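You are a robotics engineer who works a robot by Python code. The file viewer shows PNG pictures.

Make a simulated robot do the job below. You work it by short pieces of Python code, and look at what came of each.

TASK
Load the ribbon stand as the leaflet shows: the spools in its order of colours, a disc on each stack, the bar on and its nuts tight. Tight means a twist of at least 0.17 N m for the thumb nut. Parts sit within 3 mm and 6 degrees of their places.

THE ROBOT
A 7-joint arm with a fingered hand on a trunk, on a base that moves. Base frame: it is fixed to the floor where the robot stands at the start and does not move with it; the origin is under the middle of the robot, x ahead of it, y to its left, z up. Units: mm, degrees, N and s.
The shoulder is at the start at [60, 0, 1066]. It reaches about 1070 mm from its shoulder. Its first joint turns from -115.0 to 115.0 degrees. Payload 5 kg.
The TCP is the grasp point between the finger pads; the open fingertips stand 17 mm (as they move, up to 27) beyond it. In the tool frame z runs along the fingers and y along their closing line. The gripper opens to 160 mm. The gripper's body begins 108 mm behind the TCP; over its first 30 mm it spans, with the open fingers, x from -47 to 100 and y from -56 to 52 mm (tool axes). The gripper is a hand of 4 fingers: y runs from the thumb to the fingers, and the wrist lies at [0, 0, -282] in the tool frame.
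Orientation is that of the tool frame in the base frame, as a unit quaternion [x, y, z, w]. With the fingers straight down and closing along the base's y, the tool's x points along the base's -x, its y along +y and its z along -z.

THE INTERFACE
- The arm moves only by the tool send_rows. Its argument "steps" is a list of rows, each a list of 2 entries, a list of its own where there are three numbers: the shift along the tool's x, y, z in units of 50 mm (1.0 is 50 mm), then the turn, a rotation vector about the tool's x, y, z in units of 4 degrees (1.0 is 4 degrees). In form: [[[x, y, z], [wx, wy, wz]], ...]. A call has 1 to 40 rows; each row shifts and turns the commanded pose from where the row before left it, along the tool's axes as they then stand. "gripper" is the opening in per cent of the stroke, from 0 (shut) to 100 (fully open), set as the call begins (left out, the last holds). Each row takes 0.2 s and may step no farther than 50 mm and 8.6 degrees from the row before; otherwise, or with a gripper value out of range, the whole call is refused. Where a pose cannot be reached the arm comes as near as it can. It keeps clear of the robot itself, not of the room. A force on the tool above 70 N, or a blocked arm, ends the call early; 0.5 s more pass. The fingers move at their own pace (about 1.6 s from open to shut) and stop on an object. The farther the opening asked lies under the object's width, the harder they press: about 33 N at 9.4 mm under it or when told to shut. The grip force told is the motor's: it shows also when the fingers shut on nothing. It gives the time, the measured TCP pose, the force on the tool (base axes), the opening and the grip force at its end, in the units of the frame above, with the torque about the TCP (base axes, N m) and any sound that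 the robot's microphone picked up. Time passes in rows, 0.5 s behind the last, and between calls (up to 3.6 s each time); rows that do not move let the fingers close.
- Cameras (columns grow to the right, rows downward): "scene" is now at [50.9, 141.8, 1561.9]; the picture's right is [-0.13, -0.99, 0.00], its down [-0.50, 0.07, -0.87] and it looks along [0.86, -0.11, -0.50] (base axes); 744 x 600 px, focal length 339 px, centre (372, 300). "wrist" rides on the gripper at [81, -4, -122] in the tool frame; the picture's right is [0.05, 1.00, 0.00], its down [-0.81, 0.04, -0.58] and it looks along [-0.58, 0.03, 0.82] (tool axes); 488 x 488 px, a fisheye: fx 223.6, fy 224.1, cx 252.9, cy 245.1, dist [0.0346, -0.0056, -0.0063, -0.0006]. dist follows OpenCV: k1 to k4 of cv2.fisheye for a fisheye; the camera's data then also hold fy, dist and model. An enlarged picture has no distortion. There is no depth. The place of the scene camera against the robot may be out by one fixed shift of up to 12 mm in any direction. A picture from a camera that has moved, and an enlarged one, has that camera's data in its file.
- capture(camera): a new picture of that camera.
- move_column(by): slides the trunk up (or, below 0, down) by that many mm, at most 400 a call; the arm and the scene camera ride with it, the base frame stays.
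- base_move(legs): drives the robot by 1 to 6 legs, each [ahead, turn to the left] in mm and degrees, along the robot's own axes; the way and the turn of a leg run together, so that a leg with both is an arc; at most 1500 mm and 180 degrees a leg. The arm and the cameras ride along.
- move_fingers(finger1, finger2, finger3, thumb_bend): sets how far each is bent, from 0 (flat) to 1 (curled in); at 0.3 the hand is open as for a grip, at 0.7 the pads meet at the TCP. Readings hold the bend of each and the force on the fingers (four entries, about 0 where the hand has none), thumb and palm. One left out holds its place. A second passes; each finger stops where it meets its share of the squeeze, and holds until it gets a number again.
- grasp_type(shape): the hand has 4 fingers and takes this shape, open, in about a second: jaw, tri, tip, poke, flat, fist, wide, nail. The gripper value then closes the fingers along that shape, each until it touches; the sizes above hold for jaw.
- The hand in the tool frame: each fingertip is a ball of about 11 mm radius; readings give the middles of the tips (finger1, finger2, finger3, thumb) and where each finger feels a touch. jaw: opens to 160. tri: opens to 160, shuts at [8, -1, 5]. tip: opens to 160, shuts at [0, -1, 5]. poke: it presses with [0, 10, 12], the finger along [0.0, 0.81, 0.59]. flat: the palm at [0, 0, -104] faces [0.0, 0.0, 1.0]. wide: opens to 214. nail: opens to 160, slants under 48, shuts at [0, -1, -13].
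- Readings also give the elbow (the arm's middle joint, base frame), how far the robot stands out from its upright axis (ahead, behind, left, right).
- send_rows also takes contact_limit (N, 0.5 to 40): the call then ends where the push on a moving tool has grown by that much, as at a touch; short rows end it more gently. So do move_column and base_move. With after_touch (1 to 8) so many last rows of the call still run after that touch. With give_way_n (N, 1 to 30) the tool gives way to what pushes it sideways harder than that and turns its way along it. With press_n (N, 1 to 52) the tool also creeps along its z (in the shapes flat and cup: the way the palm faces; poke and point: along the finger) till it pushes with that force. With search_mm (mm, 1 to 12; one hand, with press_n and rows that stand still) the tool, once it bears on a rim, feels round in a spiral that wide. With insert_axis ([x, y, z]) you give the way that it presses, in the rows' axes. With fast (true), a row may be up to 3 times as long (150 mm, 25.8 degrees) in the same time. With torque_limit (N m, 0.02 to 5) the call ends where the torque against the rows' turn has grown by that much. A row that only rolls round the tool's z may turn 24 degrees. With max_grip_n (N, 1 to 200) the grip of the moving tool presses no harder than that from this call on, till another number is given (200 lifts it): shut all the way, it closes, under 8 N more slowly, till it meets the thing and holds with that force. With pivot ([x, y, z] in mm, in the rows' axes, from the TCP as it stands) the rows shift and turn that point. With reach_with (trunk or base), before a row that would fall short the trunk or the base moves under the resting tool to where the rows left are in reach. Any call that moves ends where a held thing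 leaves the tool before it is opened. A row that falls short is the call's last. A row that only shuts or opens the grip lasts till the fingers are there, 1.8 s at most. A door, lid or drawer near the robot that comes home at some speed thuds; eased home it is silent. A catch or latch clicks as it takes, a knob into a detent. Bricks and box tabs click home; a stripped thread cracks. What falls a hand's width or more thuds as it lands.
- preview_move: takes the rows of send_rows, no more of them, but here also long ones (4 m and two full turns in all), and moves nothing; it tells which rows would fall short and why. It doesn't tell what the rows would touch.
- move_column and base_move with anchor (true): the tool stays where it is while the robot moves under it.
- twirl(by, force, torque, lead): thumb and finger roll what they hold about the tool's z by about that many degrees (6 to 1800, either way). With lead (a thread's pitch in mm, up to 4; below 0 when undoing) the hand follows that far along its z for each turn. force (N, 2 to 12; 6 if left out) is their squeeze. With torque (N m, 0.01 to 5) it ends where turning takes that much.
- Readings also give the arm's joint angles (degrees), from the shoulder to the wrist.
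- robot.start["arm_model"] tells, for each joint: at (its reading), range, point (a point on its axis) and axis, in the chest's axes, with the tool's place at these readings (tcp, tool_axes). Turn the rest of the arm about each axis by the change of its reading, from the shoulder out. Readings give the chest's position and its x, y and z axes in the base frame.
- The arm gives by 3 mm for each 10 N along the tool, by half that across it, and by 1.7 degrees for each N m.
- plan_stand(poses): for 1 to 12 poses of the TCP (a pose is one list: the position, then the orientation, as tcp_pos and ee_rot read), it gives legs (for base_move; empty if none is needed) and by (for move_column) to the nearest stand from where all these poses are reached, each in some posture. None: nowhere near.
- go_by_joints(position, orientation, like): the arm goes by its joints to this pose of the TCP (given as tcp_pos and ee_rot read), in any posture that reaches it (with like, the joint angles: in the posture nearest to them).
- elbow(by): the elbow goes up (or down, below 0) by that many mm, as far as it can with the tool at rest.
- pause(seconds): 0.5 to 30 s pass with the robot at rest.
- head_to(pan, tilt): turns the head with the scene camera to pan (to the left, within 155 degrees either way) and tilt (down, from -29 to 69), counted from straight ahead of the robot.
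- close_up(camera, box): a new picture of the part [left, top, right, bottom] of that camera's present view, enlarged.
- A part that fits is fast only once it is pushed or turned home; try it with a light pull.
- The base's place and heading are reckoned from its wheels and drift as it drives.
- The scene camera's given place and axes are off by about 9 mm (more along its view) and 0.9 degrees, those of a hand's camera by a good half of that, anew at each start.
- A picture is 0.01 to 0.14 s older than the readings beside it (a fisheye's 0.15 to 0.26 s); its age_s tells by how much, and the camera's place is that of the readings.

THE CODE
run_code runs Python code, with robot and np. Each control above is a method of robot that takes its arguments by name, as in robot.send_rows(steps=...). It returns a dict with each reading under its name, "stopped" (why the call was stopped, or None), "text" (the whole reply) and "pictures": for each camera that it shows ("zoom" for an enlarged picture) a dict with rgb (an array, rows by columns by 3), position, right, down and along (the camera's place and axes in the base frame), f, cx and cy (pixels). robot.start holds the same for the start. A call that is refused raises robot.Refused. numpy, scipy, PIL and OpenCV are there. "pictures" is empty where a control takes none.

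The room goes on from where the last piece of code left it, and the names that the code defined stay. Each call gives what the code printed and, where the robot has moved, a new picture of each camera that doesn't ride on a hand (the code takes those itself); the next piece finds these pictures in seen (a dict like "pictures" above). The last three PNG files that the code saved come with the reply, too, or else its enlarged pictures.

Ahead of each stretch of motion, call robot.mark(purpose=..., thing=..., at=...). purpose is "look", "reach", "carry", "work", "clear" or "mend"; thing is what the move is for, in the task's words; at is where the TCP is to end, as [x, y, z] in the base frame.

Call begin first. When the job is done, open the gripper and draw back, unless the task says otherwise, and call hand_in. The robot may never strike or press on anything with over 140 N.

Request:
begin()

```text
The code runs in /workdir/runs/start0.
clock: 0.0
tcp_pos: [483.5, -251.8, 1107.1]
ee_rot: [0.0, 1.0, 0.0, 0.001]
wrist_force: [0.6, 0.4, -0.6]
wrist_torque: [0.01, 0.01, 0.02]
gripper_width: 159.8
gripper_force: 0.0
shape: jaw
bend: [0.3, 0.3, 0.3, 0.3]
finger forces: [0.0, 0.1, 0.0, 0.0, 0.0, 0.1]
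fingertips: [[30.3, 90.2, 7.5], [0.1, 90.5, 7.0], [-30.6, 90.0, 7.1], [-0.6, -91.8, 4.4]]
joint angles: [26.8, 9.2, -4.5, 94.2, -26.4, 91.4, -148.5]
elbow: [147.7, -50.6, 1443.5]
trunk travel left (down, up): [-675.0, 315.0]
robot x, y, heading: [3.6, 0.3, -0.0]
stands out: [549.0, 302.0, 345.0, 360.0]
chest position: [0.5, -0.9, 1065.4]
chest axes: [[1.0, 0.0, 0.0], [0.0, 1.0, 0.0], [0.0, 0.0, 1.0]]
head pan, tilt: [-7.6, 30.1]
at 0 s; pictures: scene
```

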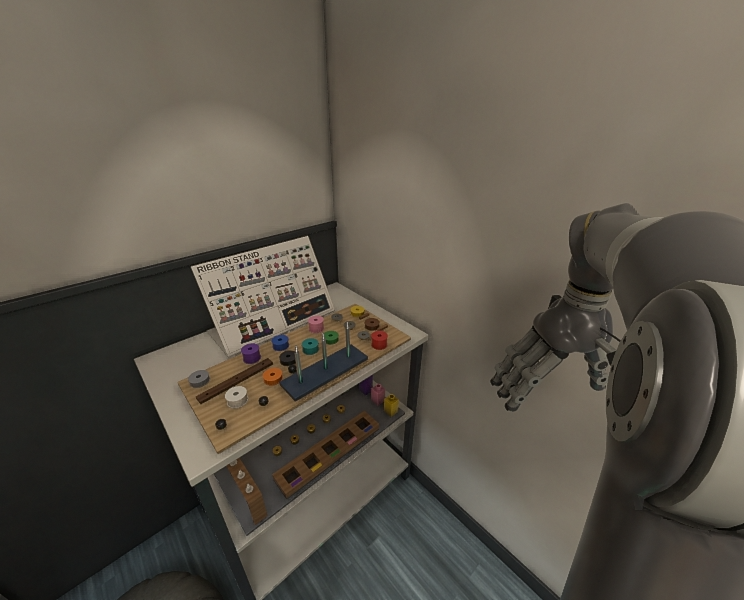

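```python
import numpy as np, cv2, json
from PIL import Image
s=robot.start
print(s.keys())
print(s['text'] if 'text' in s else '')
print(s['arm_model'])
for k,v in s['pictures'].items():
    print(k,{a:(b if a!='rgb' else b.shape) for a,b in v.items()})
r1=robot.close_up(camera='scene',box=[185,230,345,360])
Image.fromarray(r1['pictures']['zoom']['rgb']).save('a.png')
print({a:(b if a!='rgb' else b.shape) for a,b in r1['pictures']['zoom'].items()})
r2=robot.close_up(camera='scene',box=[170,290,420,460])
Image.fromarray(r2['pictures']['zoom']['rgb']).save('b.png')
print(r2['text'])
```

```text
dict_keys(['stopped', 'text', 'clock', 'tcp_pos', 'ee_rot', 'wrist_force', 'wrist_torque', 'gripper_width', 'gripper_force', 'shape', 'bend', 'finger forces', 'fingertips', 'joint angles', 'elbow', 'trunk travel left (down, up)', 'robot x, y, heading', 'stands out', 'chest position', 'chest axes', 'head pan, tilt', 'pictures', 'arm_model'])
clock: 0.0
tcp_pos: [483.5, -251.8, 1107.1]
ee_rot: [0.0, 1.0, 0.0, 0.001]
wrist_force: [0.6, 0.4, -0.6]
wrist_torque: [0.01, 0.01, 0.02]
gripper_width: 159.8
gripper_force: 0.0
shape: jaw
bend: [0.3, 0.3, 0.3, 0.3]
finger forces: [0.0, 0.1, 0.0, 0.0, 0.0, 0.1]
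fingertips: [[30.3, 90.2, 7.5], [0.1, 90.5, 7.0], [-30.6, 90.0, 7.1], [-0.6, -91.8, 4.4]]
joint angles: [26.8, 9.2, -4.5, 94.2, -26.4, 91.4, -148.5]
elbow: [147.7, -50.6, 1443.5]
trunk travel left (down, up): [-675.0, 315.0]
robot x, y, heading: [3.6, 0.3, -0.0]
stands out: [549.0, 302.0, 345.0, 360.0]
chest position: [0.5, -0.9, 1065.4]
chest axes: [[1.0, 0.0, 0.0], [0.0, 1.0, 0.0], [0.0, 0.0, 1.0]]
head pan, tilt: [-7.6, 30.1]
{'at': [26.76, 9.16, -4.52, 94.22, -26.36, 91.44, -148.52], 'range': [[-112.0, 112.0], [-18.0, 155.0], [-147.0, 147.0], [2.0, 147.0], [-164.0, 164.0], [-164.0, 164.0], [-172.0, 172.0]], 'point': [[60.0, 0.0, -99.9], [60.0, 0.0, 0.1], [76.5, -8.3, 114.7], [148.3, -48.0, 375.7], [260.8, -116.1, 385.2], [482.8, -251.6, 323.5], [482.9, -251.6, 253.5]], 'axis': [[0.0, 0.0, -1.0], [0.4502, 0.8929, 0.0], [0.1421, -0.0717, 0.9872], [0.5184, 0.8551, -0.0126], [0.8305, -0.5069, -0.2308], [0.7393, 0.4519, -0.4993], [0.0009, 0.0005, -1.0]], 'slides': [False, False, False, False, False, False, False], 'tcp': [483.1, -251.4, 41.7], 'tool_axes': [[-1.0, 0.0007, -0.0009], [0.0007, 1.0, 0.0005], [0.0009, 0.0005, -1.0]]}
scene {'position': array([  50.9,  141.8, 1561.9]), 'right': array([-0.1317, -0.9913,  0.    ]), 'down': array([-0.4968,  0.066 , -0.8654]), 'along': array([ 0.8578, -0.1139, -0.5011]), 'f': 338.8, 'cx': 372.0, 'cy': 300.0, 'age_s': 0.048, 'rgb': (600, 744, 3)}
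wrist {'position': array([ 401.8, -256.4, 1228.3]), 'right': array([-5.210e-02,  9.986e-01,  8.000e-04]), 'down': array([0.815 , 0.042 , 0.5779]), 'along': array([ 0.5771,  0.0308, -0.8161]), 'f': 223.6, 'cx': 252.9, 'cy': 245.1, 'fy': 224.1, 'dist': array([ 0.0346, -0.0056, -0.0063, -0.0006]), 'model': 'fisheye', 'age_s': 0.186, 'rgb': (488, 488, 3)}
{'position': array([  50.9,  141.8, 1561.9]), 'right': array([-0.1317, -0.9913,  0.    ]), 'down': array([-0.4968,  0.066 , -0.8654]), 'along': array([ 0.8578, -0.1139, -0.5011]), 'f': 1563.5, 'cx': 865.8, 'cy': 323.1, 'age_s': 0.048, 'rgb': (600, 744, 3)}
2.98 times; it has an f, cx and cy of its own
at 0 s; pictures: a.png, b.png
```

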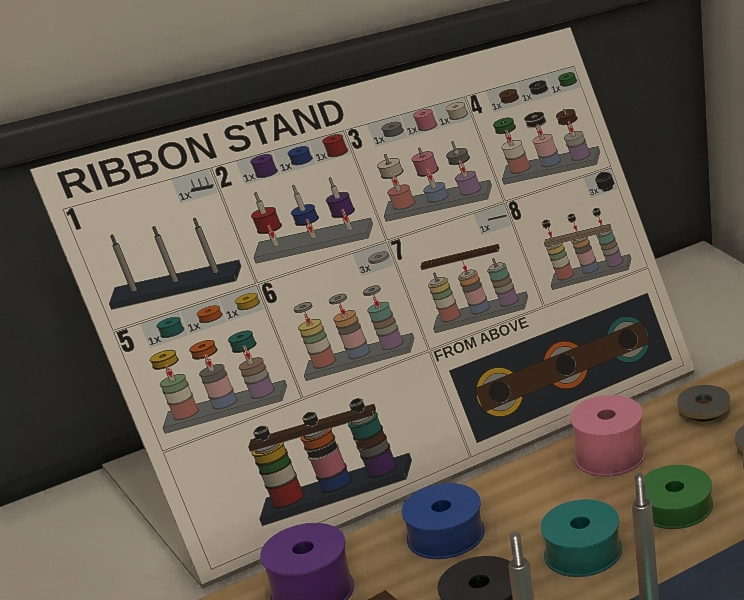

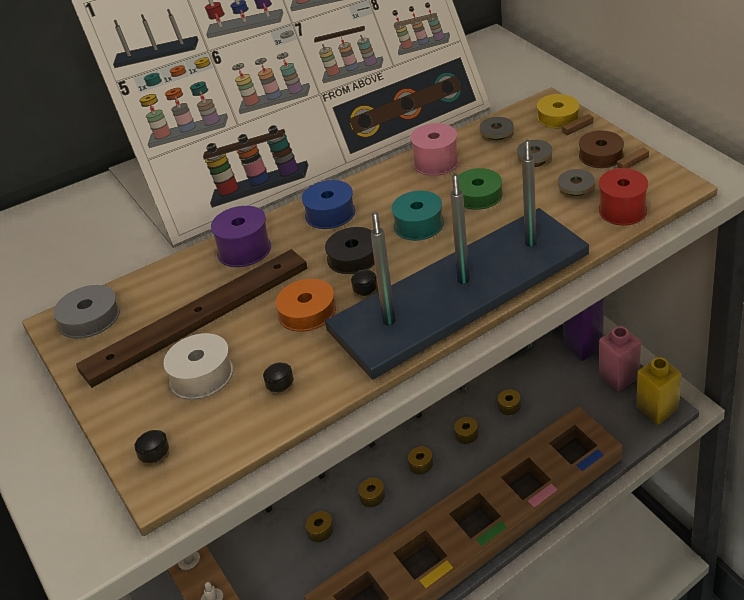

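```python
def zoom(box,name,cam='scene'):
    r=robot.close_up(camera=cam,box=box)
    p=r['pictures']['zoom']
    Image.fromarray(p['rgb']).save(name)
    return p
z1=zoom([225,235,320,300],'a.png')
z2=zoom([205,275,300,350],'b.png')
z3=zoom([260,262,335,330],'c.png')
```

```text
at 0 s; pictures: a.png, b.png, c.png
```

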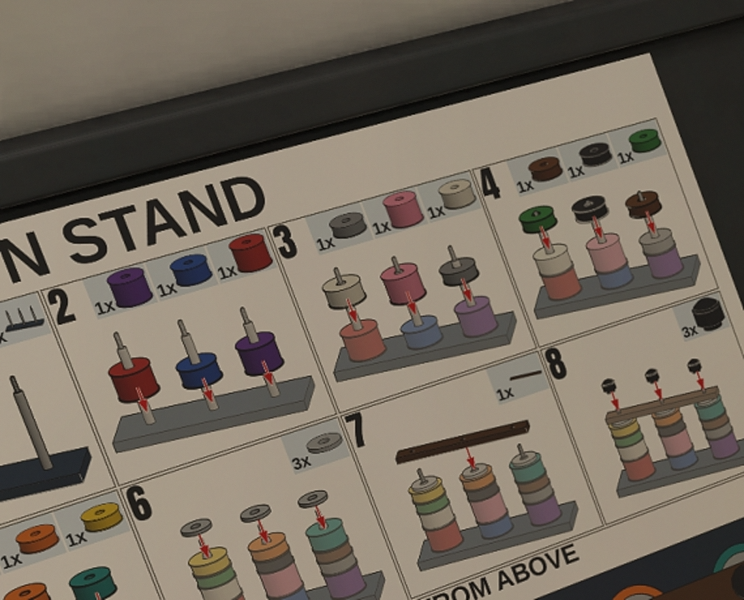

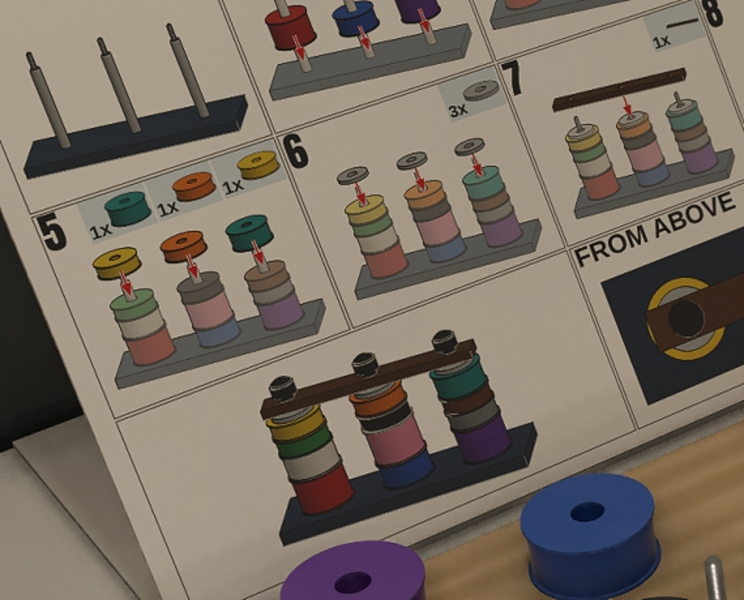

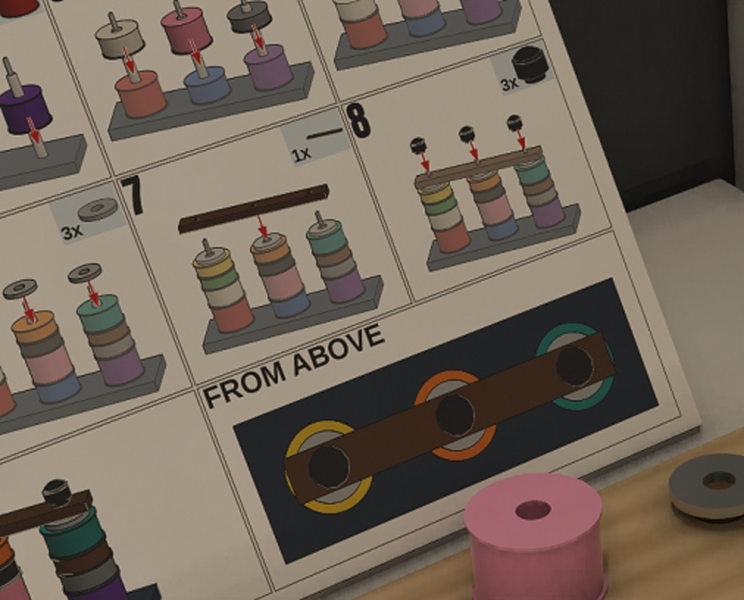

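```python
z1=zoom([315,295,415,375],'a.png')
z2=zoom([255,320,355,400],'b.png')
z3=zoom([180,345,290,445],'c.png')
```

```text
at 0 s; pictures: a.png, b.png, c.png
```

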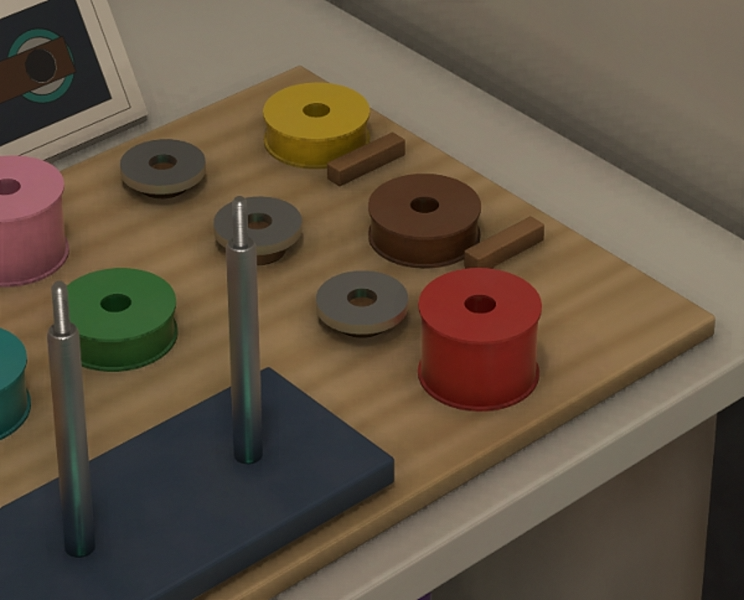

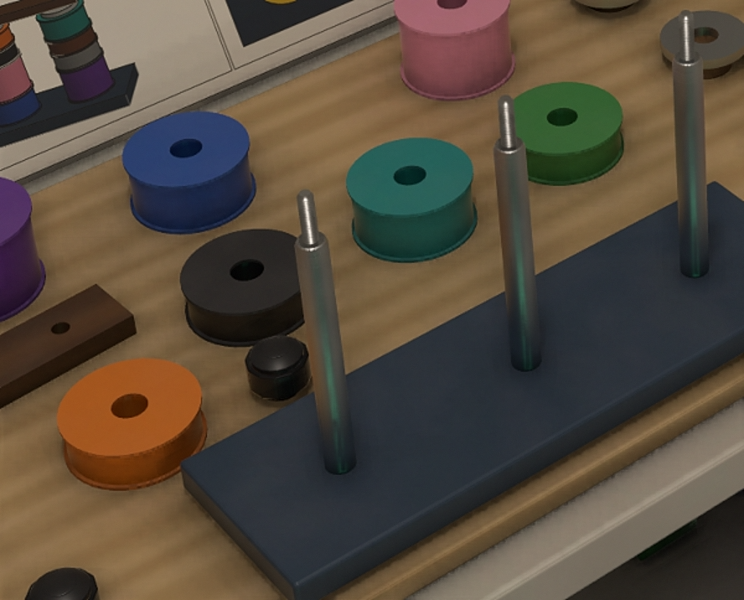

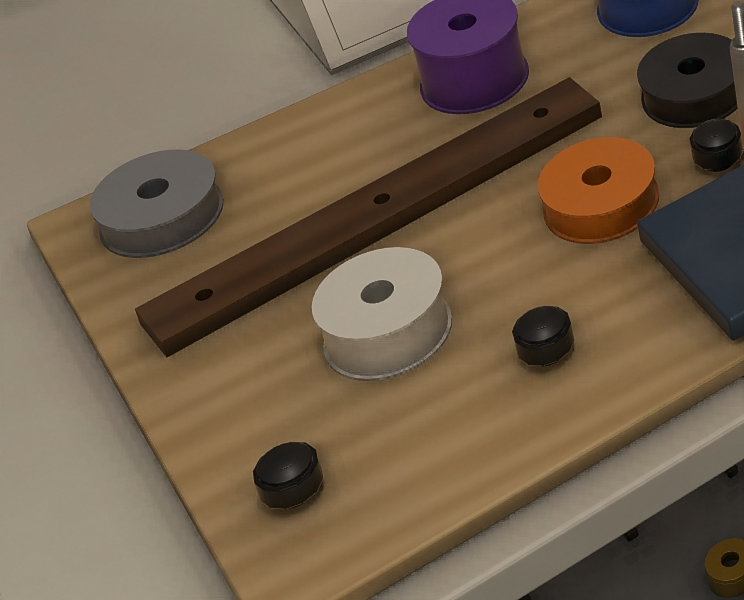

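```python
r=robot.capture(camera='wrist')
w0=r['pictures']['wrist']
Image.fromarray(w0['rgb']).resize((976,976),Image.LANCZOS).save('a.png')
print({a:(b if a!='rgb' else b.shape) for a,b in w0.items()})
print(r['text'])
```

```text
{'position': array([ 401.8, -256.4, 1228.3]), 'right': array([-5.210e-02,  9.986e-01,  8.000e-04]), 'down': array([0.815 , 0.042 , 0.5779]), 'along': array([ 0.5771,  0.0308, -0.8161]), 'f': 223.6, 'cx': 252.9, 'cy': 245.1, 'fy': 224.1, 'dist': array([ 0.0346, -0.0056, -0.0063, -0.0006]), 'model': 'fisheye', 'age_s': 0.186, 'rgb': (488, 488, 3)}
taken
at 0 s; pictures: a.png
```

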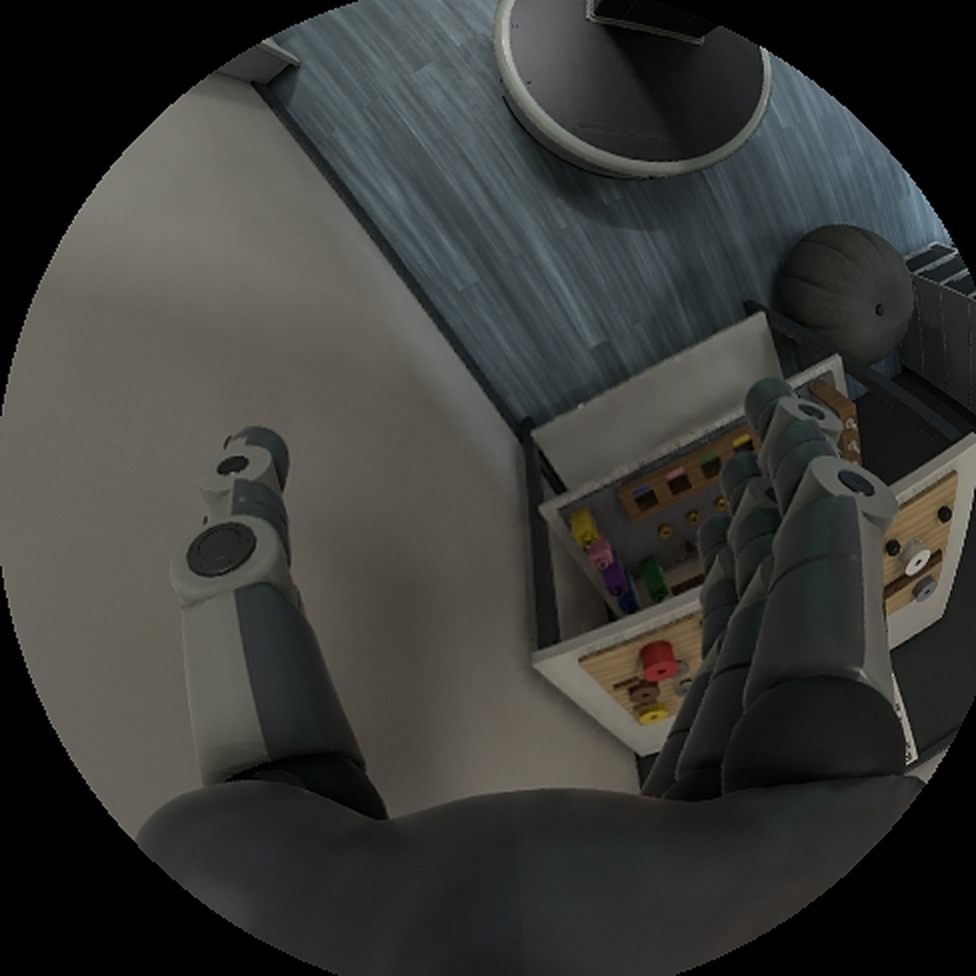

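```python
def ray(p,u,v):
    if p.get('model')=='fisheye':
        K=np.array([[p['f'],0,p['cx']],[0,p['fy'],p['cy']],[0,0,1.]])
        xd=(u-p['cx'])/p['f']; yd=(v-p['cy'])/p['fy']
        td=np.hypot(xd,yd); t=td
        k=p['dist']
        for i in range(20):
            t=td/(1+k[0]*t**2+k[1]*t**4+k[2]*t**6+k[3]*t**8)
        if td<1e-9: d=np.array([0,0,1.])
        else: d=np.array([np.sin(t)*xd/td,np.sin(t)*yd/td,np.cos(t)])
    else:
        d=np.array([(u-p['cx'])/p['f'],(v-p['cy'])/p.get('fy',p['f']),1.])
    D=d[0]*np.array(p['right'])+d[1]*np.array(p['down'])+d[2]*np.array(p['along'])
    return np.array(p['position'],float),D/np.linalg.norm(D)
def proj(p,X):
    d=np.array(X,float)-p['position']
    x,y,z=d@p['right'],d@p['down'],d@p['along']
    if p.get('model')=='fisheye':
        r=np.hypot(x,y); t=np.arctan2(r,z); k=p['dist']
        td=t*(1+k[0]*t**2+k[1]*t**4+k[2]*t**6+k[3]*t**8)
        return np.array([p['cx']+p['f']*td*x/r,p['cy']+p['fy']*td*y/r])
    return np.array([p['cx']+p['f']*x/z,p['cy']+p.get('fy',p['f'])*y/z])
def onz(p,u,v,z):
    o,d=ray(p,u,v); return o+d*(z-o[2])/d[2]
def tri(rays):
    A=np.zeros((3,3));b=np.zeros(3)
    for o,d in rays:
        M=np.eye(3)-np.outer(d,d);A+=M;b+=M@o
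    X=np.linalg.solve(A,b)
    return X,[float(np.linalg.norm(np.cross(X-o,d))) for o,d in rays]
np.set_printoptions(precision=2,suppress=True,linewidth=150)
s0=robot.start['pictures']['scene']
print('red',tri([ray(w0,331.5,337.5),ray(z1,480,303)]))
print('yellow',tri([ray(w0,327,358.5),ray(z1,316,110)]))
print('white',tri([ray(w0,459,281),ray(z3,377,291)]))
print('grey',tri([ray(w0,464,295.5),ray(z3,152,188)]))
print('table corner',tri([ray(w0,266,329),ray(s0,428,335)]))
for n,uv in dict(fl=(190,480),fr=(428,335),bl=(135,357),br=(339,284)).items():
    print(n,onz(s0,*uv,850))
for n,uv in dict(frfoot=(407,477),wall=(560,598),lw=(5,600),lw2=(200,505)).items():
    print(n,onz(s0,*uv,0))
wz=zoom([280,300,380,390],'a.png','wrist')
```

```text
red (array([943.77,  -1.63, 904.07]), [0.04154259808898973, 0.04154259808893238])
yellow (array([1146.77,   53.04,  878.9 ]), [4.764169889812032, 4.764169889811815])
white (array([758.12, 419.53, 880.29]), [3.734122279330624, 3.7341222793306375])
grey (array([844.83, 543.24, 874.77]), [5.829231484991569, 5.829231484991769])
table corner (array([ 998.04, -185.41,  841.61]), [6.1237595942181935, 6.123759594218284])
fl [543.3  477.93 850.  ]
fr [ 996.93 -184.83  850.  ]
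bl [1004.6  792.   850. ]
br [1433.91  110.15  850.  ]
frfoot [1008.89 -156.13    0.  ]
wall [ 481.19 -607.94    0.  ]
lw [ 741.71 1396.79    0.  ]
lw2 [1002.09  796.13   -0.  ]
at 0 s; pictures: a.png
```

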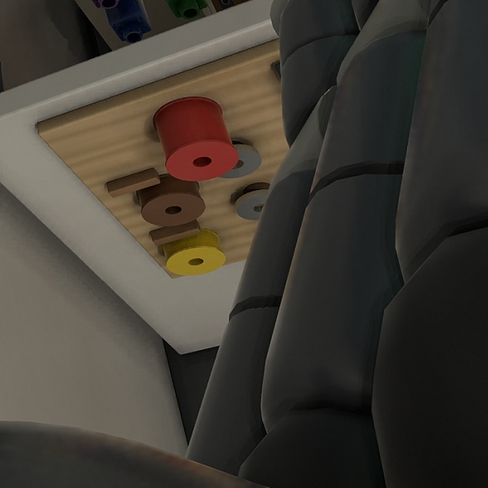

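```python
zb=robot.close_up(camera='scene',box=[170,290,420,460])['pictures']['zoom']
for n,uv in dict(fl=(143,527),fr=(717,190),bl=(24,323),br=(553,88)).items():
    print('board',n,onz(zb,*uv,860))
for n,uv in dict(fl=(373,368),fr=(588,243),bl=(327,320),br=(541,209)).items():
    print('base',n,onz(zb,*uv,875))
for n,uv in dict(l=(388,321),m=(463,281),r=(531,244)).items():
    print('post',n,onz(zb,*uv,875))
def topview(p,z,c,ang,W=800,H=600,sc=1.0):
    # c: centre; up of picture = heading ang
    a=np.radians(ang); fw=np.array([np.cos(a),np.sin(a),0]); rt=np.array([np.sin(a),-np.cos(a),0])
    u,v=np.meshgrid(np.arange(W),np.arange(H))
    X=np.array([c[0],c[1],z])+((u-W/2)/sc)[...,None]*rt+((H/2-v)/sc)[...,None]*fw
    d=X-p['position']
    x,y,zz=d@p['right'],d@p['down'],d@p['along']
    if p.get('model')=='fisheye':
        r=np.hypot(x,y); t=np.arctan2(r,zz); k=p['dist']
        td=t*(1+k[0]*t**2+k[1]*t**4+k[2]*t**6+k[3]*t**8)
        mx=p['cx']+p['f']*td*x/r; my=p['cy']+p['fy']*td*y/r
    else:
        mx=p['cx']+p['f']*x/zz; my=p['cy']+p['f']*y/zz
    return cv2.remap(p['rgb'],mx.astype('f4'),my.astype('f4'),cv2.INTER_CUBIC)
Image.fromarray(topview(zb,860,(900,260),34.4,1200,700,1.4)).save('a.png')
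Image.fromarray(topview(s0,0,(500,0),0,900,900,0.35)).save('b.png')
Image.fromarray(topview(w0,0,(500,0),0,900,900,0.35)).save('c.png')
```

```text
board fl [601.18 431.32 860.  ]
board fr [ 974.1  -116.72  860.  ]
board bl [850.78 604.6  860.  ]
board br [1230.89   51.4   860.  ]
base fl [731.46 260.27 875.  ]
base fr [880.64  45.72 875.  ]
base bl [799.66 307.87 875.  ]
base br [945.63  90.33 875.  ]
post l [790.58 249.77 875.  ]
post m [838.19 177.7  875.  ]
post r [886.94 105.64 875.  ]
at 0 s; pictures: a.png, b.png, c.png
```

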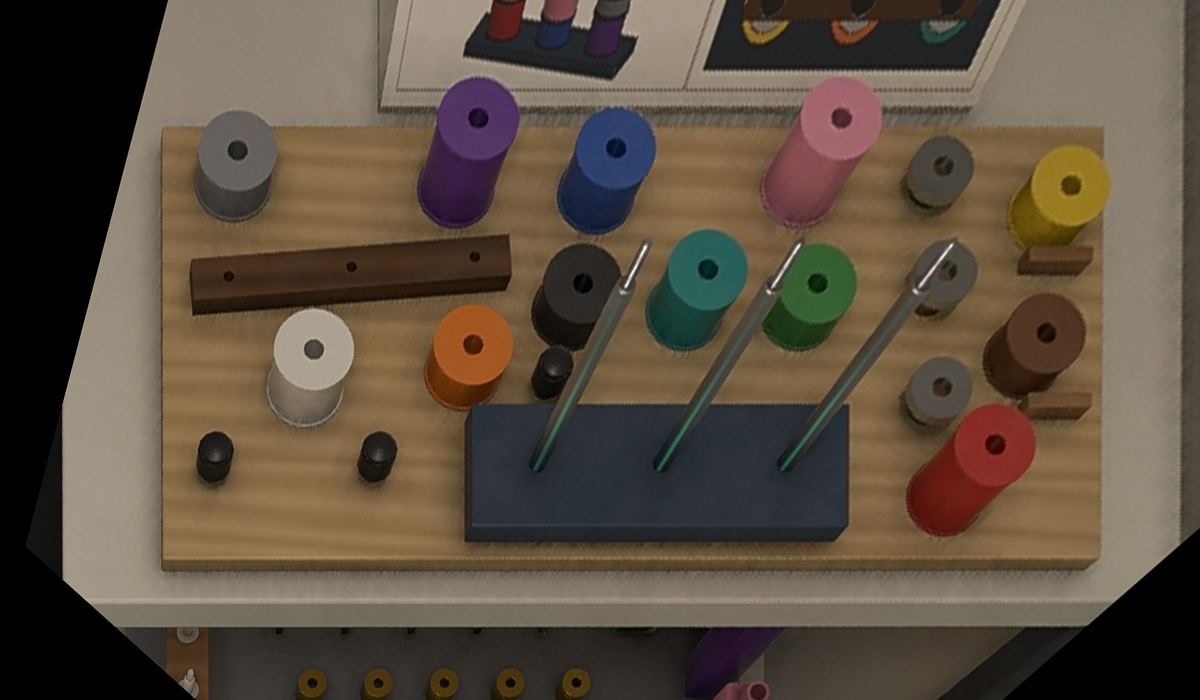

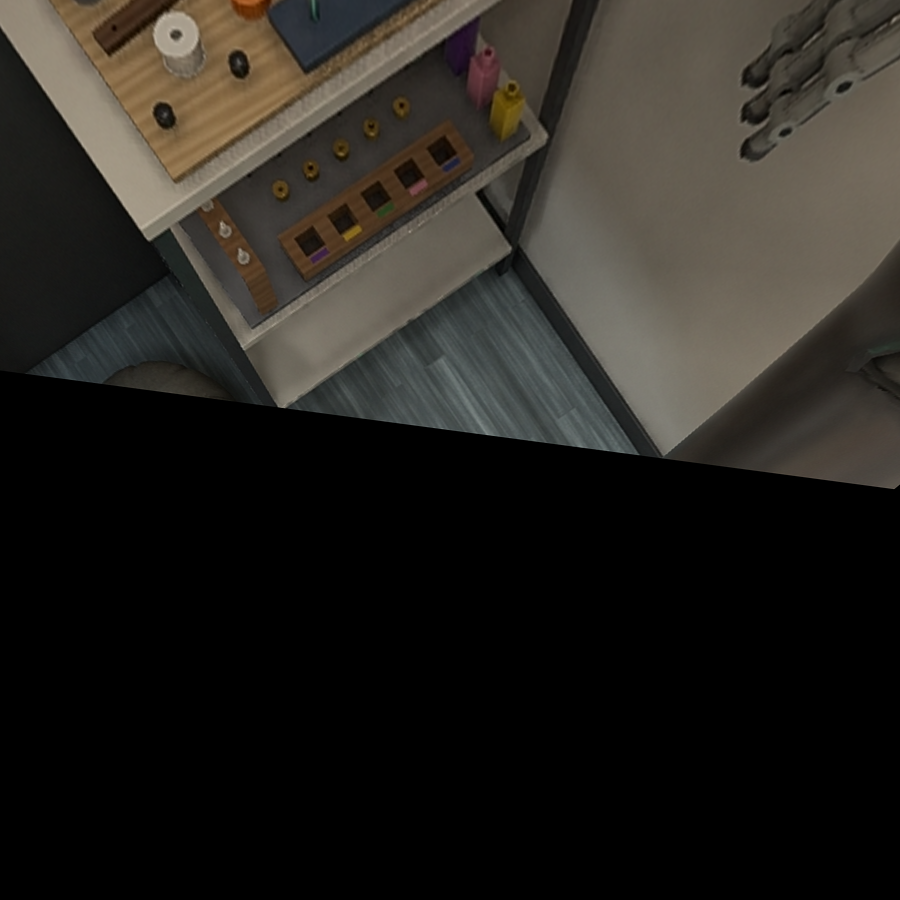

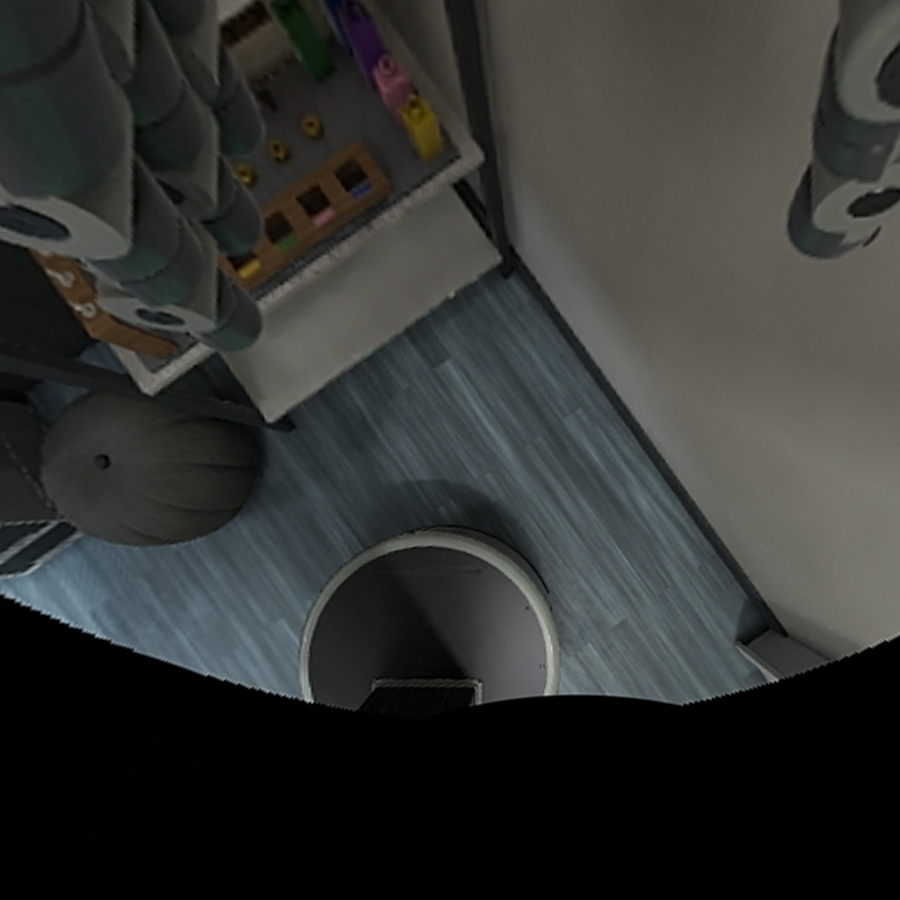

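```python
import time
zh=zoom([470,270,640,430],'a.png')
def height(p,base,uv):
    o,d=ray(p,*uv)
    t=((base[:2]-o[:2])@d[:2])/(d[:2]@d[:2]); X=o+t*d
    return X[2],np.linalg.norm(X[:2]-base[:2])
b=onz(z2,340,466,875); print(b,height(z2,b,(311,242)),height(z2,b,(305,191)))
b=onz(z2,526,362,875); print(b,height(z2,b,(510,147)),height(z2,b,(505,96)))
ANG=34.4
def T(X):
    a=np.radians(ANG); return np.array([X[0]*np.cos(a)+X[1]*np.sin(a),-X[0]*np.sin(a)+X[1]*np.cos(a),X[2]])
def B(f,l,z):
    a=np.radians(ANG); return np.array([f*np.cos(a)-l*np.sin(a),f*np.sin(a)+l*np.cos(a),z])
for n,(uv,z) in dict(red=((623,183),903),yellow=((557,105),878),brown=((602,143),880),pink=((434,135),903),green=((477,183),880),teal=((417,207),887),blue=((327,195),887),black=((351,244),880),purple=((239,221),901),orange=((305,298),880),white=((196,355),889),grey=((85,304),880)).items():
    print(n,T(onz(zb,*uv,z)))
for uv in [(223,356),(332,315)]: print('leaflet foot',T(onz(s0,*uv,850)))
print('wall',T(onz(s0,560,598,0)),T(onz(s0,415,478,0)))
print([m for m in dir(robot) if not m.startswith('_')])
```

```text
[789.4  248.78 875.  ] (np.float64(983.6788030053641), np.float64(0.9696772563805419)) (np.float64(1006.6949898021763), np.float64(1.3825622783846288))
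[839.39 177.29 875.  ] (np.float64(982.3027201038682), np.float64(1.2335249048347088)) (np.float64(1006.1721375367056), np.float64(1.0596665527927598))
red [ 778.19 -534.08  903.  ]
yellow [ 984.4  -610.41  878.  ]
brown [ 877.97 -592.76  880.  ]
pink [ 998.35 -433.03  903.  ]
green [ 912.59 -431.84  880.  ]
teal [ 912.23 -351.68  887.  ]
blue [ 997.57 -289.33  887.  ]
black [ 912.94 -269.85  880.  ]
purple [1000.36 -190.51  901.  ]
orange [ 870.3  -194.63  880.  ]
white [858.2 -82.1 889. ]
grey [1005.53  -31.65  880.  ]
leaflet foot [1090.19 -128.62  850.  ]
leaflet foot [1053.71 -539.95  850.  ]
wall [  53.57 -773.48    0.  ] [ 714.97 -723.79    0.  ]
['Refused', 'start']
at 0 s; pictures: a.png
```

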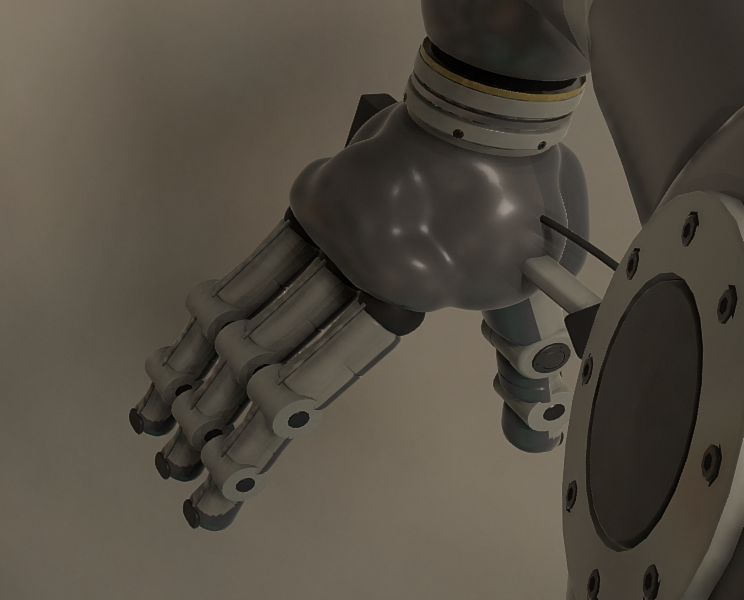

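```python
from scipy.spatial.transform import Rotation as Rot, Slerp
for a,b in [((413,412),(270.5,254)),((240,552),(419,177.5)),((409,463),(267,215)),((407,477),(263,209))]:
    X,e=tri([ray(s0,*a),ray(w0,*b)]);print(T(X),e)
R0=Rot.from_quat(robot.start['ee_rot']).as_matrix(); P0=np.array(robot.start['tcp_pos'])
def onplane_tool(p,uv,xp,R=R0,P=P0):
    o,d=ray(p,*uv); o=R.T@(o-P); d=R.T@d; return o+d*(xp-o[0])/d[0]
for n,uv in dict(pip=(298,418),dip=(245,485),mcp=(400,315)).items(): print(n,onplane_tool(zh,uv,43))
print('tip',onplane_tool(zh,(215,508),30))
for n,uv in dict(pip=(551,356),dip=(553,412)).items(): print('thumb',n,onplane_tool(zh,uv,14))
for n,uv in dict(pip=(858/2,482/2),dip=(812/2,410/2)).items(): print(n,onplane_tool(w0,uv,43))
for n,uv in dict(pip=(220/2,548/2),dip=(232/2,464/2)).items(): print('thumb',n,onplane_tool(w0,uv,14))
print('cam in tool',R0.T@(w0['position']-P0), R0.T@w0['right'],R0.T@w0['down'],R0.T@w0['along'])
print(robot.plan_stand(poses=[list(B(985,-610,880))+[0,1,0,0],list(B(1005,-30,880))+[0,1,0,0],list(B(790,-330,1050))+[0,1,0,0]])['text'])
```

```text
[ 722.94 -677.02  478.21] [3.6814013300611874, 3.681401330061629]
[724.14  50.53 456.64] [2.8066034673946563, 2.8066034673945874]
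[ 705.86 -663.47  172.84] [7.87530467482176, 7.875304674821695]
[ 742.43 -701.82   -9.73] [5.346623495379877, 5.3466234953798075]
pip [ 43.    61.31 -45.56]
dip [43.   77.42 -5.33]
mcp [  43.     28.46 -101.7 ]
tip [30.   79.14 23.71]
thumb pip [ 14.   -89.29 -39.98]
thumb dip [  14.   -104.91   -1.28]
pip [ 43.    71.89 -58.32]
dip [ 43.    84.14 -21.19]
thumb pip [ 14.   -68.61 -54.14]
thumb dip [ 14.  -84.9 -17.8]
cam in tool [  81.46   -4.6  -121.36] [ 0.05  1.   -0.  ] [-0.82  0.04 -0.58] [-0.58  0.03  0.82]
legs: [[450.0, 0.0]]
by: 100.0
at 0 s; pictures: scene
```

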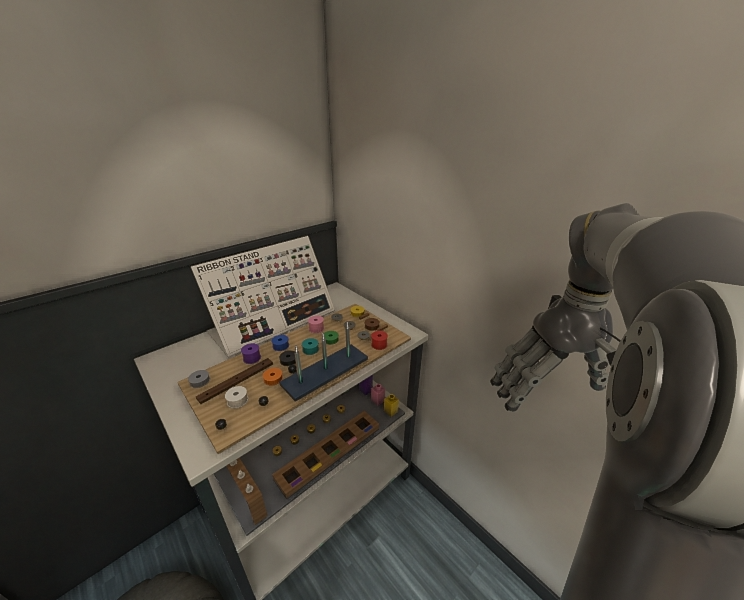

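```python
LOG=[]; last=robot.start
def upd(r,show=True):
    global last
    last=r; LOG.append({k:v for k,v in r.items() if k not in('pictures',)})
    if show:
        R=Rot.from_quat(r['ee_rot']).as_matrix()
        print('t',r['clock'],'stop',r['stopped'],'| T',T(r['tcp_pos']),'yaw %.2f'%yaw_of(R),'zax',T(R[:,2])[:2]*57.3,'F',T(r['wrist_force']),'Tq',T(r['wrist_torque']),'w',r['gripper_width'],'gf',r['gripper_force'])
    return r
def cur(): return np.array(last['tcp_pos'],float),Rot.from_quat(last['ee_rot']).as_matrix()
def Rdown(yaw):
    # yaw: heading of tool y in the table frame (0 = away from the robot, + to the left)
    a=np.radians(yaw+ANG); y=np.array([np.cos(a),np.sin(a),0]); z=np.array([0,0,-1.])
    return np.column_stack([np.cross(y,z),y,z])
def yaw_of(R): return (np.degrees(np.arctan2(R[1,1],R[0,1]))-ANG+180)%360-180
def rows_from(poses,P,R):
    rows=[]
    for p,r in poses:
        d=R.T@(p-P)/50; w=np.degrees(Rot.from_matrix(R.T@r).as_rotvec())/4
        rows.append([[float(x) for x in d],[float(x) for x in w]]); P,R=p,r
    return rows
def path(P,R,wps,R1=None,v=42,wv=7.5,rad=40,rot_span=(0,1),acc=14):
    pts=[np.array(P,float)]+[np.array(w,float) for w in wps]
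    dense=[pts[0]]
    for i in range(1,len(pts)-1):
        a,b,c=pts[i-1],pts[i],pts[i+1]
        la,lc=np.linalg.norm(b-a),np.linalg.norm(c-b)
        ra=rad[i-1] if np.ndim(rad) else rad
        r1=min(ra,la*(0.95 if i==1 else 0.5)); r2=min(ra,lc*(0.95 if i==len(pts)-2 else 0.5))
        p0=b+(a-b)/la*r1; p2=b+(c-b)/lc*r2
        for t in np.linspace(0,1,15): dense.append((1-t)**2*p0+2*t*(1-t)*b+t*t*p2)
    dense.append(pts[-1]); dense=np.array(dense)
    S=np.r_[0,np.cumsum(np.linalg.norm(np.diff(dense,axis=0),axis=1)+1e-9)]; L=S[-1]
    if R1 is None: R1=R
    rv=Rot.from_matrix(R.T@R1).as_rotvec(); ang=np.degrees(np.linalg.norm(rv))
    for n in range(1,41):
        k=np.arange(1,n+1)-0.5
        prof=np.minimum(np.minimum(k,n-k)*acc+acc/2,v); u=np.cumsum(prof)/prof.sum()
        fr=np.clip((u-rot_span[0])/(rot_span[1]-rot_span[0]),0,1)
        if prof.sum()>=L and np.max(np.diff(np.r_[0,fr]))*ang<=wv: break
    return [(np.array([np.interp(x*L,S,dense[:,j]) for j in range(3)]),R@Rot.from_rotvec(rv*f).as_matrix()) for x,f in zip(u,fr)]
def go(wps,R1=None,pk={},preview=False,**kw):
    P,R=cur(); ps=path(P,R,wps,R1,**pk); rows=rows_from(ps,P,R)
    if preview: 
        print(len(rows),robot.preview_move(steps=rows)['text']); return ps
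    r=upd(robot.send_rows(steps=rows,**kw))
    P2,R2=cur(); print('   n',len(rows),'err',T(P2-ps[-1][0]),np.degrees(Rot.from_matrix(R2@ps[-1][1].T).as_rotvec()))
    return r
print(yaw_of(R0))
tgt=np.array([385,90,1130.]); R1=Rdown(-34.4+45)
go([tgt],R1,preview=True)
robot.mark(purpose='reach',thing='spools on the cart (hand in, clear of the wall for the drive)',at=list(map(float,tgt)))
r=go([tgt],R1,gripper=45)
print(r['text'])
```

```text
55.599999999999994
11 every row is in reach
fingertips at the last pose, as now bent (base frame): [[427.0, 175.0, 1124.0], [449.0, 154.0, 1124.0], [470.0, 133.0, 1124.0], [320.0, 25.0, 1127.0]]
t 2.7 stop None | T [ 368.47 -142.25 1130.4 ] yaw 10.83 zax [ 0.06 -0.1 ] F [-0.32  0.95 -0.2 ] Tq [ 0.02 -0.    0.02] w 71.7 gf 0.0
   n 11 err [-0.04  1.    0.4 ] [-0.04 -0.11  0.23]
clock: 2.7
tcp_pos: [384.4, 90.8, 1130.4]
ee_rot: [0.381, 0.925, 0.0, 0.001]
wrist_force: [-0.8, 0.6, -0.2]
wrist_torque: [0.02, 0.01, 0.02]
gripper_width: 71.7
gripper_force: 0.0
shape: jaw
bend: [0.52, 0.52, 0.52, 0.52]
finger forces: [0.0, 0.1, 0.0, 0.0, 0.0, 0.0]
fingertips: [[30.5, 45.9, 5.3], [0.1, 45.7, 5.9], [-29.6, 45.5, 6.1], [0.4, -48.9, 4.4]]
joint angles: [9.1, -15.5, 20.1, 115.5, -23.1, 94.5, -64.4]
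elbow: [-4.8, 27.0, 1448.5]
joints allow a turn about the tool's z of: [240.0, -110.0]
trunk travel left (down, up): [-675.0, 315.0]
robot x, y, heading: [3.6, 0.3, -0.0]
stands out: [475.0, 302.0, 345.0, 345.0]
chest position: [0.5, -0.8, 1065.4]
chest axes: [[1.0, 0.0, -0.0001], [0.0, 1.0, -0.0001], [0.0001, 0.0001, 1.0]]
head pan, tilt: [-7.6, 30.1]
at 3 s; pictures: scene
```

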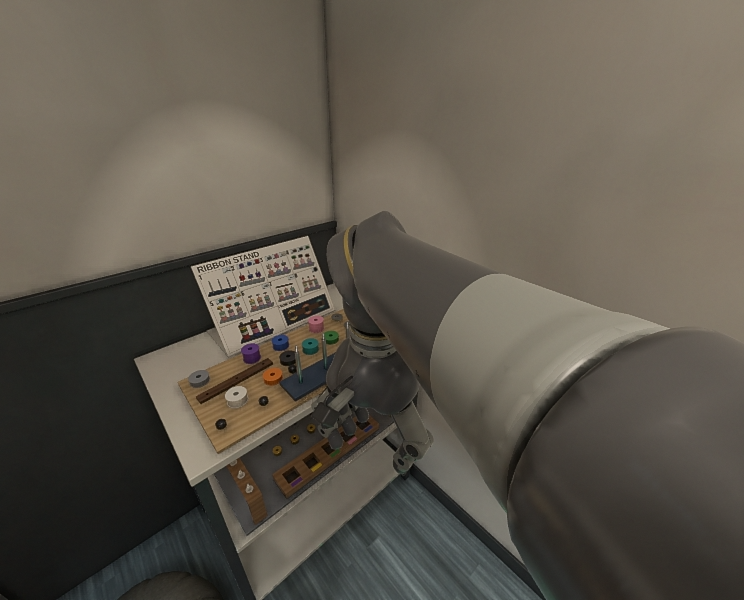

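```python
robot.mark(purpose='reach',thing='spools on the cart (drive up and face it)',at=[float(x) for x in B(705,-200,1130)])
r=upd(robot.base_move(legs=[[428,-15.4],[0,49.8]]))
print(r['text'])
r=upd(robot.head_to(pan=-12,tilt=50))
print(r['text'])
```

```text
t 7.6 stop None | T [ 700.1 -202.2 1131.4] yaw 43.67 zax [0. 0.] F [ 0.1  -0.56 -0.1 ] Tq [-0.02  0.   -0.04] w 71.7 gf 0.0
clock: 7.6
tcp_pos: [691.9, 228.7, 1131.4]
ee_rot: [0.104, 0.995, 0.0, 0.0]
wrist_force: [0.4, -0.4, -0.1]
wrist_torque: [-0.02, -0.01, -0.04]
gripper_width: 71.7
gripper_force: 0.0
shape: jaw
bend: [0.52, 0.52, 0.52, 0.52]
finger forces: [0.1, 0.1, 0.0, 0.0, 0.0, 0.0]
fingertips: [[30.5, 45.9, 5.3], [0.1, 45.7, 5.9], [-29.6, 45.5, 6.1], [0.4, -48.9, 4.4]]
joint angles: [9.1, -15.4, 20.0, 115.4, -23.1, 94.7, -64.2]
elbow: [401.6, -36.1, 1447.6]
trunk travel left (down, up): [-675.0, 315.0]
robot x, y, heading: [420.5, -55.7, 33.2]
stands out: [475.0, 302.0, 345.0, 345.0]
chest position: [419.5, -55.9, 1065.6]
chest axes: [[0.8379, 0.5459, -0.0001], [-0.5459, 0.8379, 0.0], [0.0001, 0.0001, 1.0]]
head pan, tilt: [-7.6, 30.1]
t 8.8 stop None | T [ 700.02 -202.5  1131.5 ] yaw 43.67 zax [0.07 0.09] F [0.48 0.52 0.9 ] Tq [ 0.06 -0.   -0.01] w 71.7 gf 0.0
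clock: 8.8
tcp_pos: [692.0, 228.4, 1131.5]
ee_rot: [0.104, 0.995, 0.001, 0.0]
wrist_force: [0.1, 0.7, 0.9]
wrist_torque: [0.05, 0.03, -0.01]
gripper_width: 71.7
gripper_force: 0.0
shape: jaw
bend: [0.52, 0.52, 0.52, 0.52]
finger forces: [0.0, 0.0, 0.0, 0.1, 0.0, 0.0]
fingertips: [[30.5, 45.9, 5.3], [0.1, 45.7, 5.9], [-29.6, 45.5, 6.1], [0.4, -48.9, 4.4]]
joint angles: [9.1, -15.4, 20.0, 115.4, -23.1, 94.7, -64.2]
elbow: [401.6, -36.1, 1447.6]
trunk travel left (down, up): [-675.0, 315.0]
robot x, y, heading: [420.5, -55.7, 33.1]
stands out: [475.0, 302.0, 345.0, 345.0]
chest position: [419.4, -55.9, 1065.6]
chest axes: [[0.8385, 0.5448, 0.0], [-0.5448, 0.8385, -0.0001], [0.0, 0.0001, 1.0]]
head pan, tilt: [-12.0, 50.0]
at 9 s; pictures: scene
```

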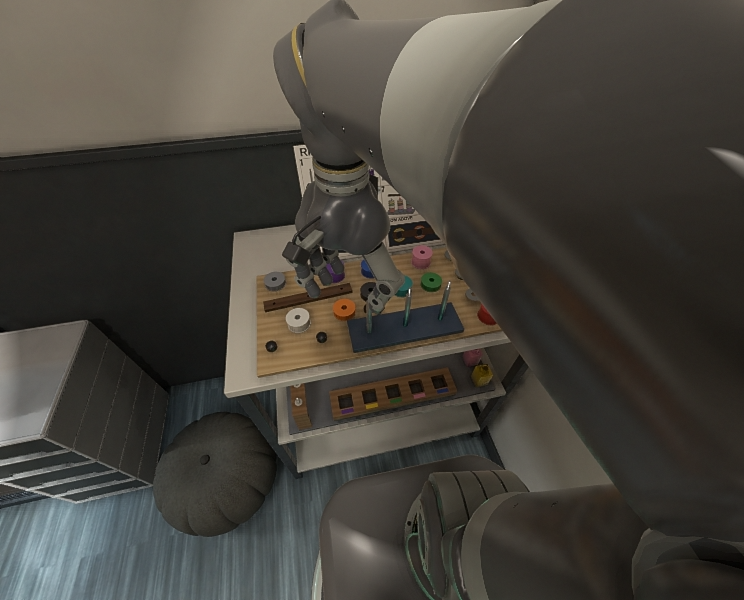

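```python
def cap(cam='wrist',name=None,sc=2):
    p=robot.capture(camera=cam)['pictures'][cam]
    if name: Image.fromarray(p['rgb']).resize((p['rgb'].shape[1]*sc,p['rgb'].shape[0]*sc),Image.LANCZOS).save(name)
    return p
def zm(box,cam='wrist',name=None):
    p=robot.close_up(camera=cam,box=[float(b) for b in box])['pictures']['zoom']
    if name: Image.fromarray(p['rgb']).save(name)
    return p
w1=cap('wrist','a.png'); s1=cap('scene')
print({a:(b if a!='rgb' else b.shape) for a,b in w1.items()})
zs1=zm([245,235,505,385],'scene','b.png')
u=proj(w1,B(792,-327,1000)); print(u)
zz=zm([u[0]-40,u[1]-40,u[0]+40,u[1]+40],'wrist','c.png')
print({a:(b if a!='rgb' else b.shape) for a,b in zz.items()})
```

```text
{'position': array([ 610.8,  241.1, 1252.5]), 'right': array([0.16, 0.99, 0.  ]), 'down': array([ 0.81, -0.13,  0.58]), 'along': array([ 0.57, -0.09, -0.82]), 'f': 223.6, 'cx': 252.9, 'cy': 245.1, 'fy': 224.1, 'dist': array([ 0.03, -0.01, -0.01, -0.  ]), 'model': 'fisheye', 'age_s': 0.199, 'rgb': (488, 488, 3)}
[235.51 275.26]
{'position': array([ 610.8,  241.1, 1252.5]), 'right': array([0.16, 0.99, 0.  ]), 'down': array([ 0.81, -0.13,  0.58]), 'along': array([ 0.57, -0.09, -0.82]), 'f': 1304.3, 'cx': 351.7, 'cy': 57.8, 'age_s': 0.199, 'rgb': (488, 488, 3)}
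at 9 s; pictures: a.png, b.png, c.png
```

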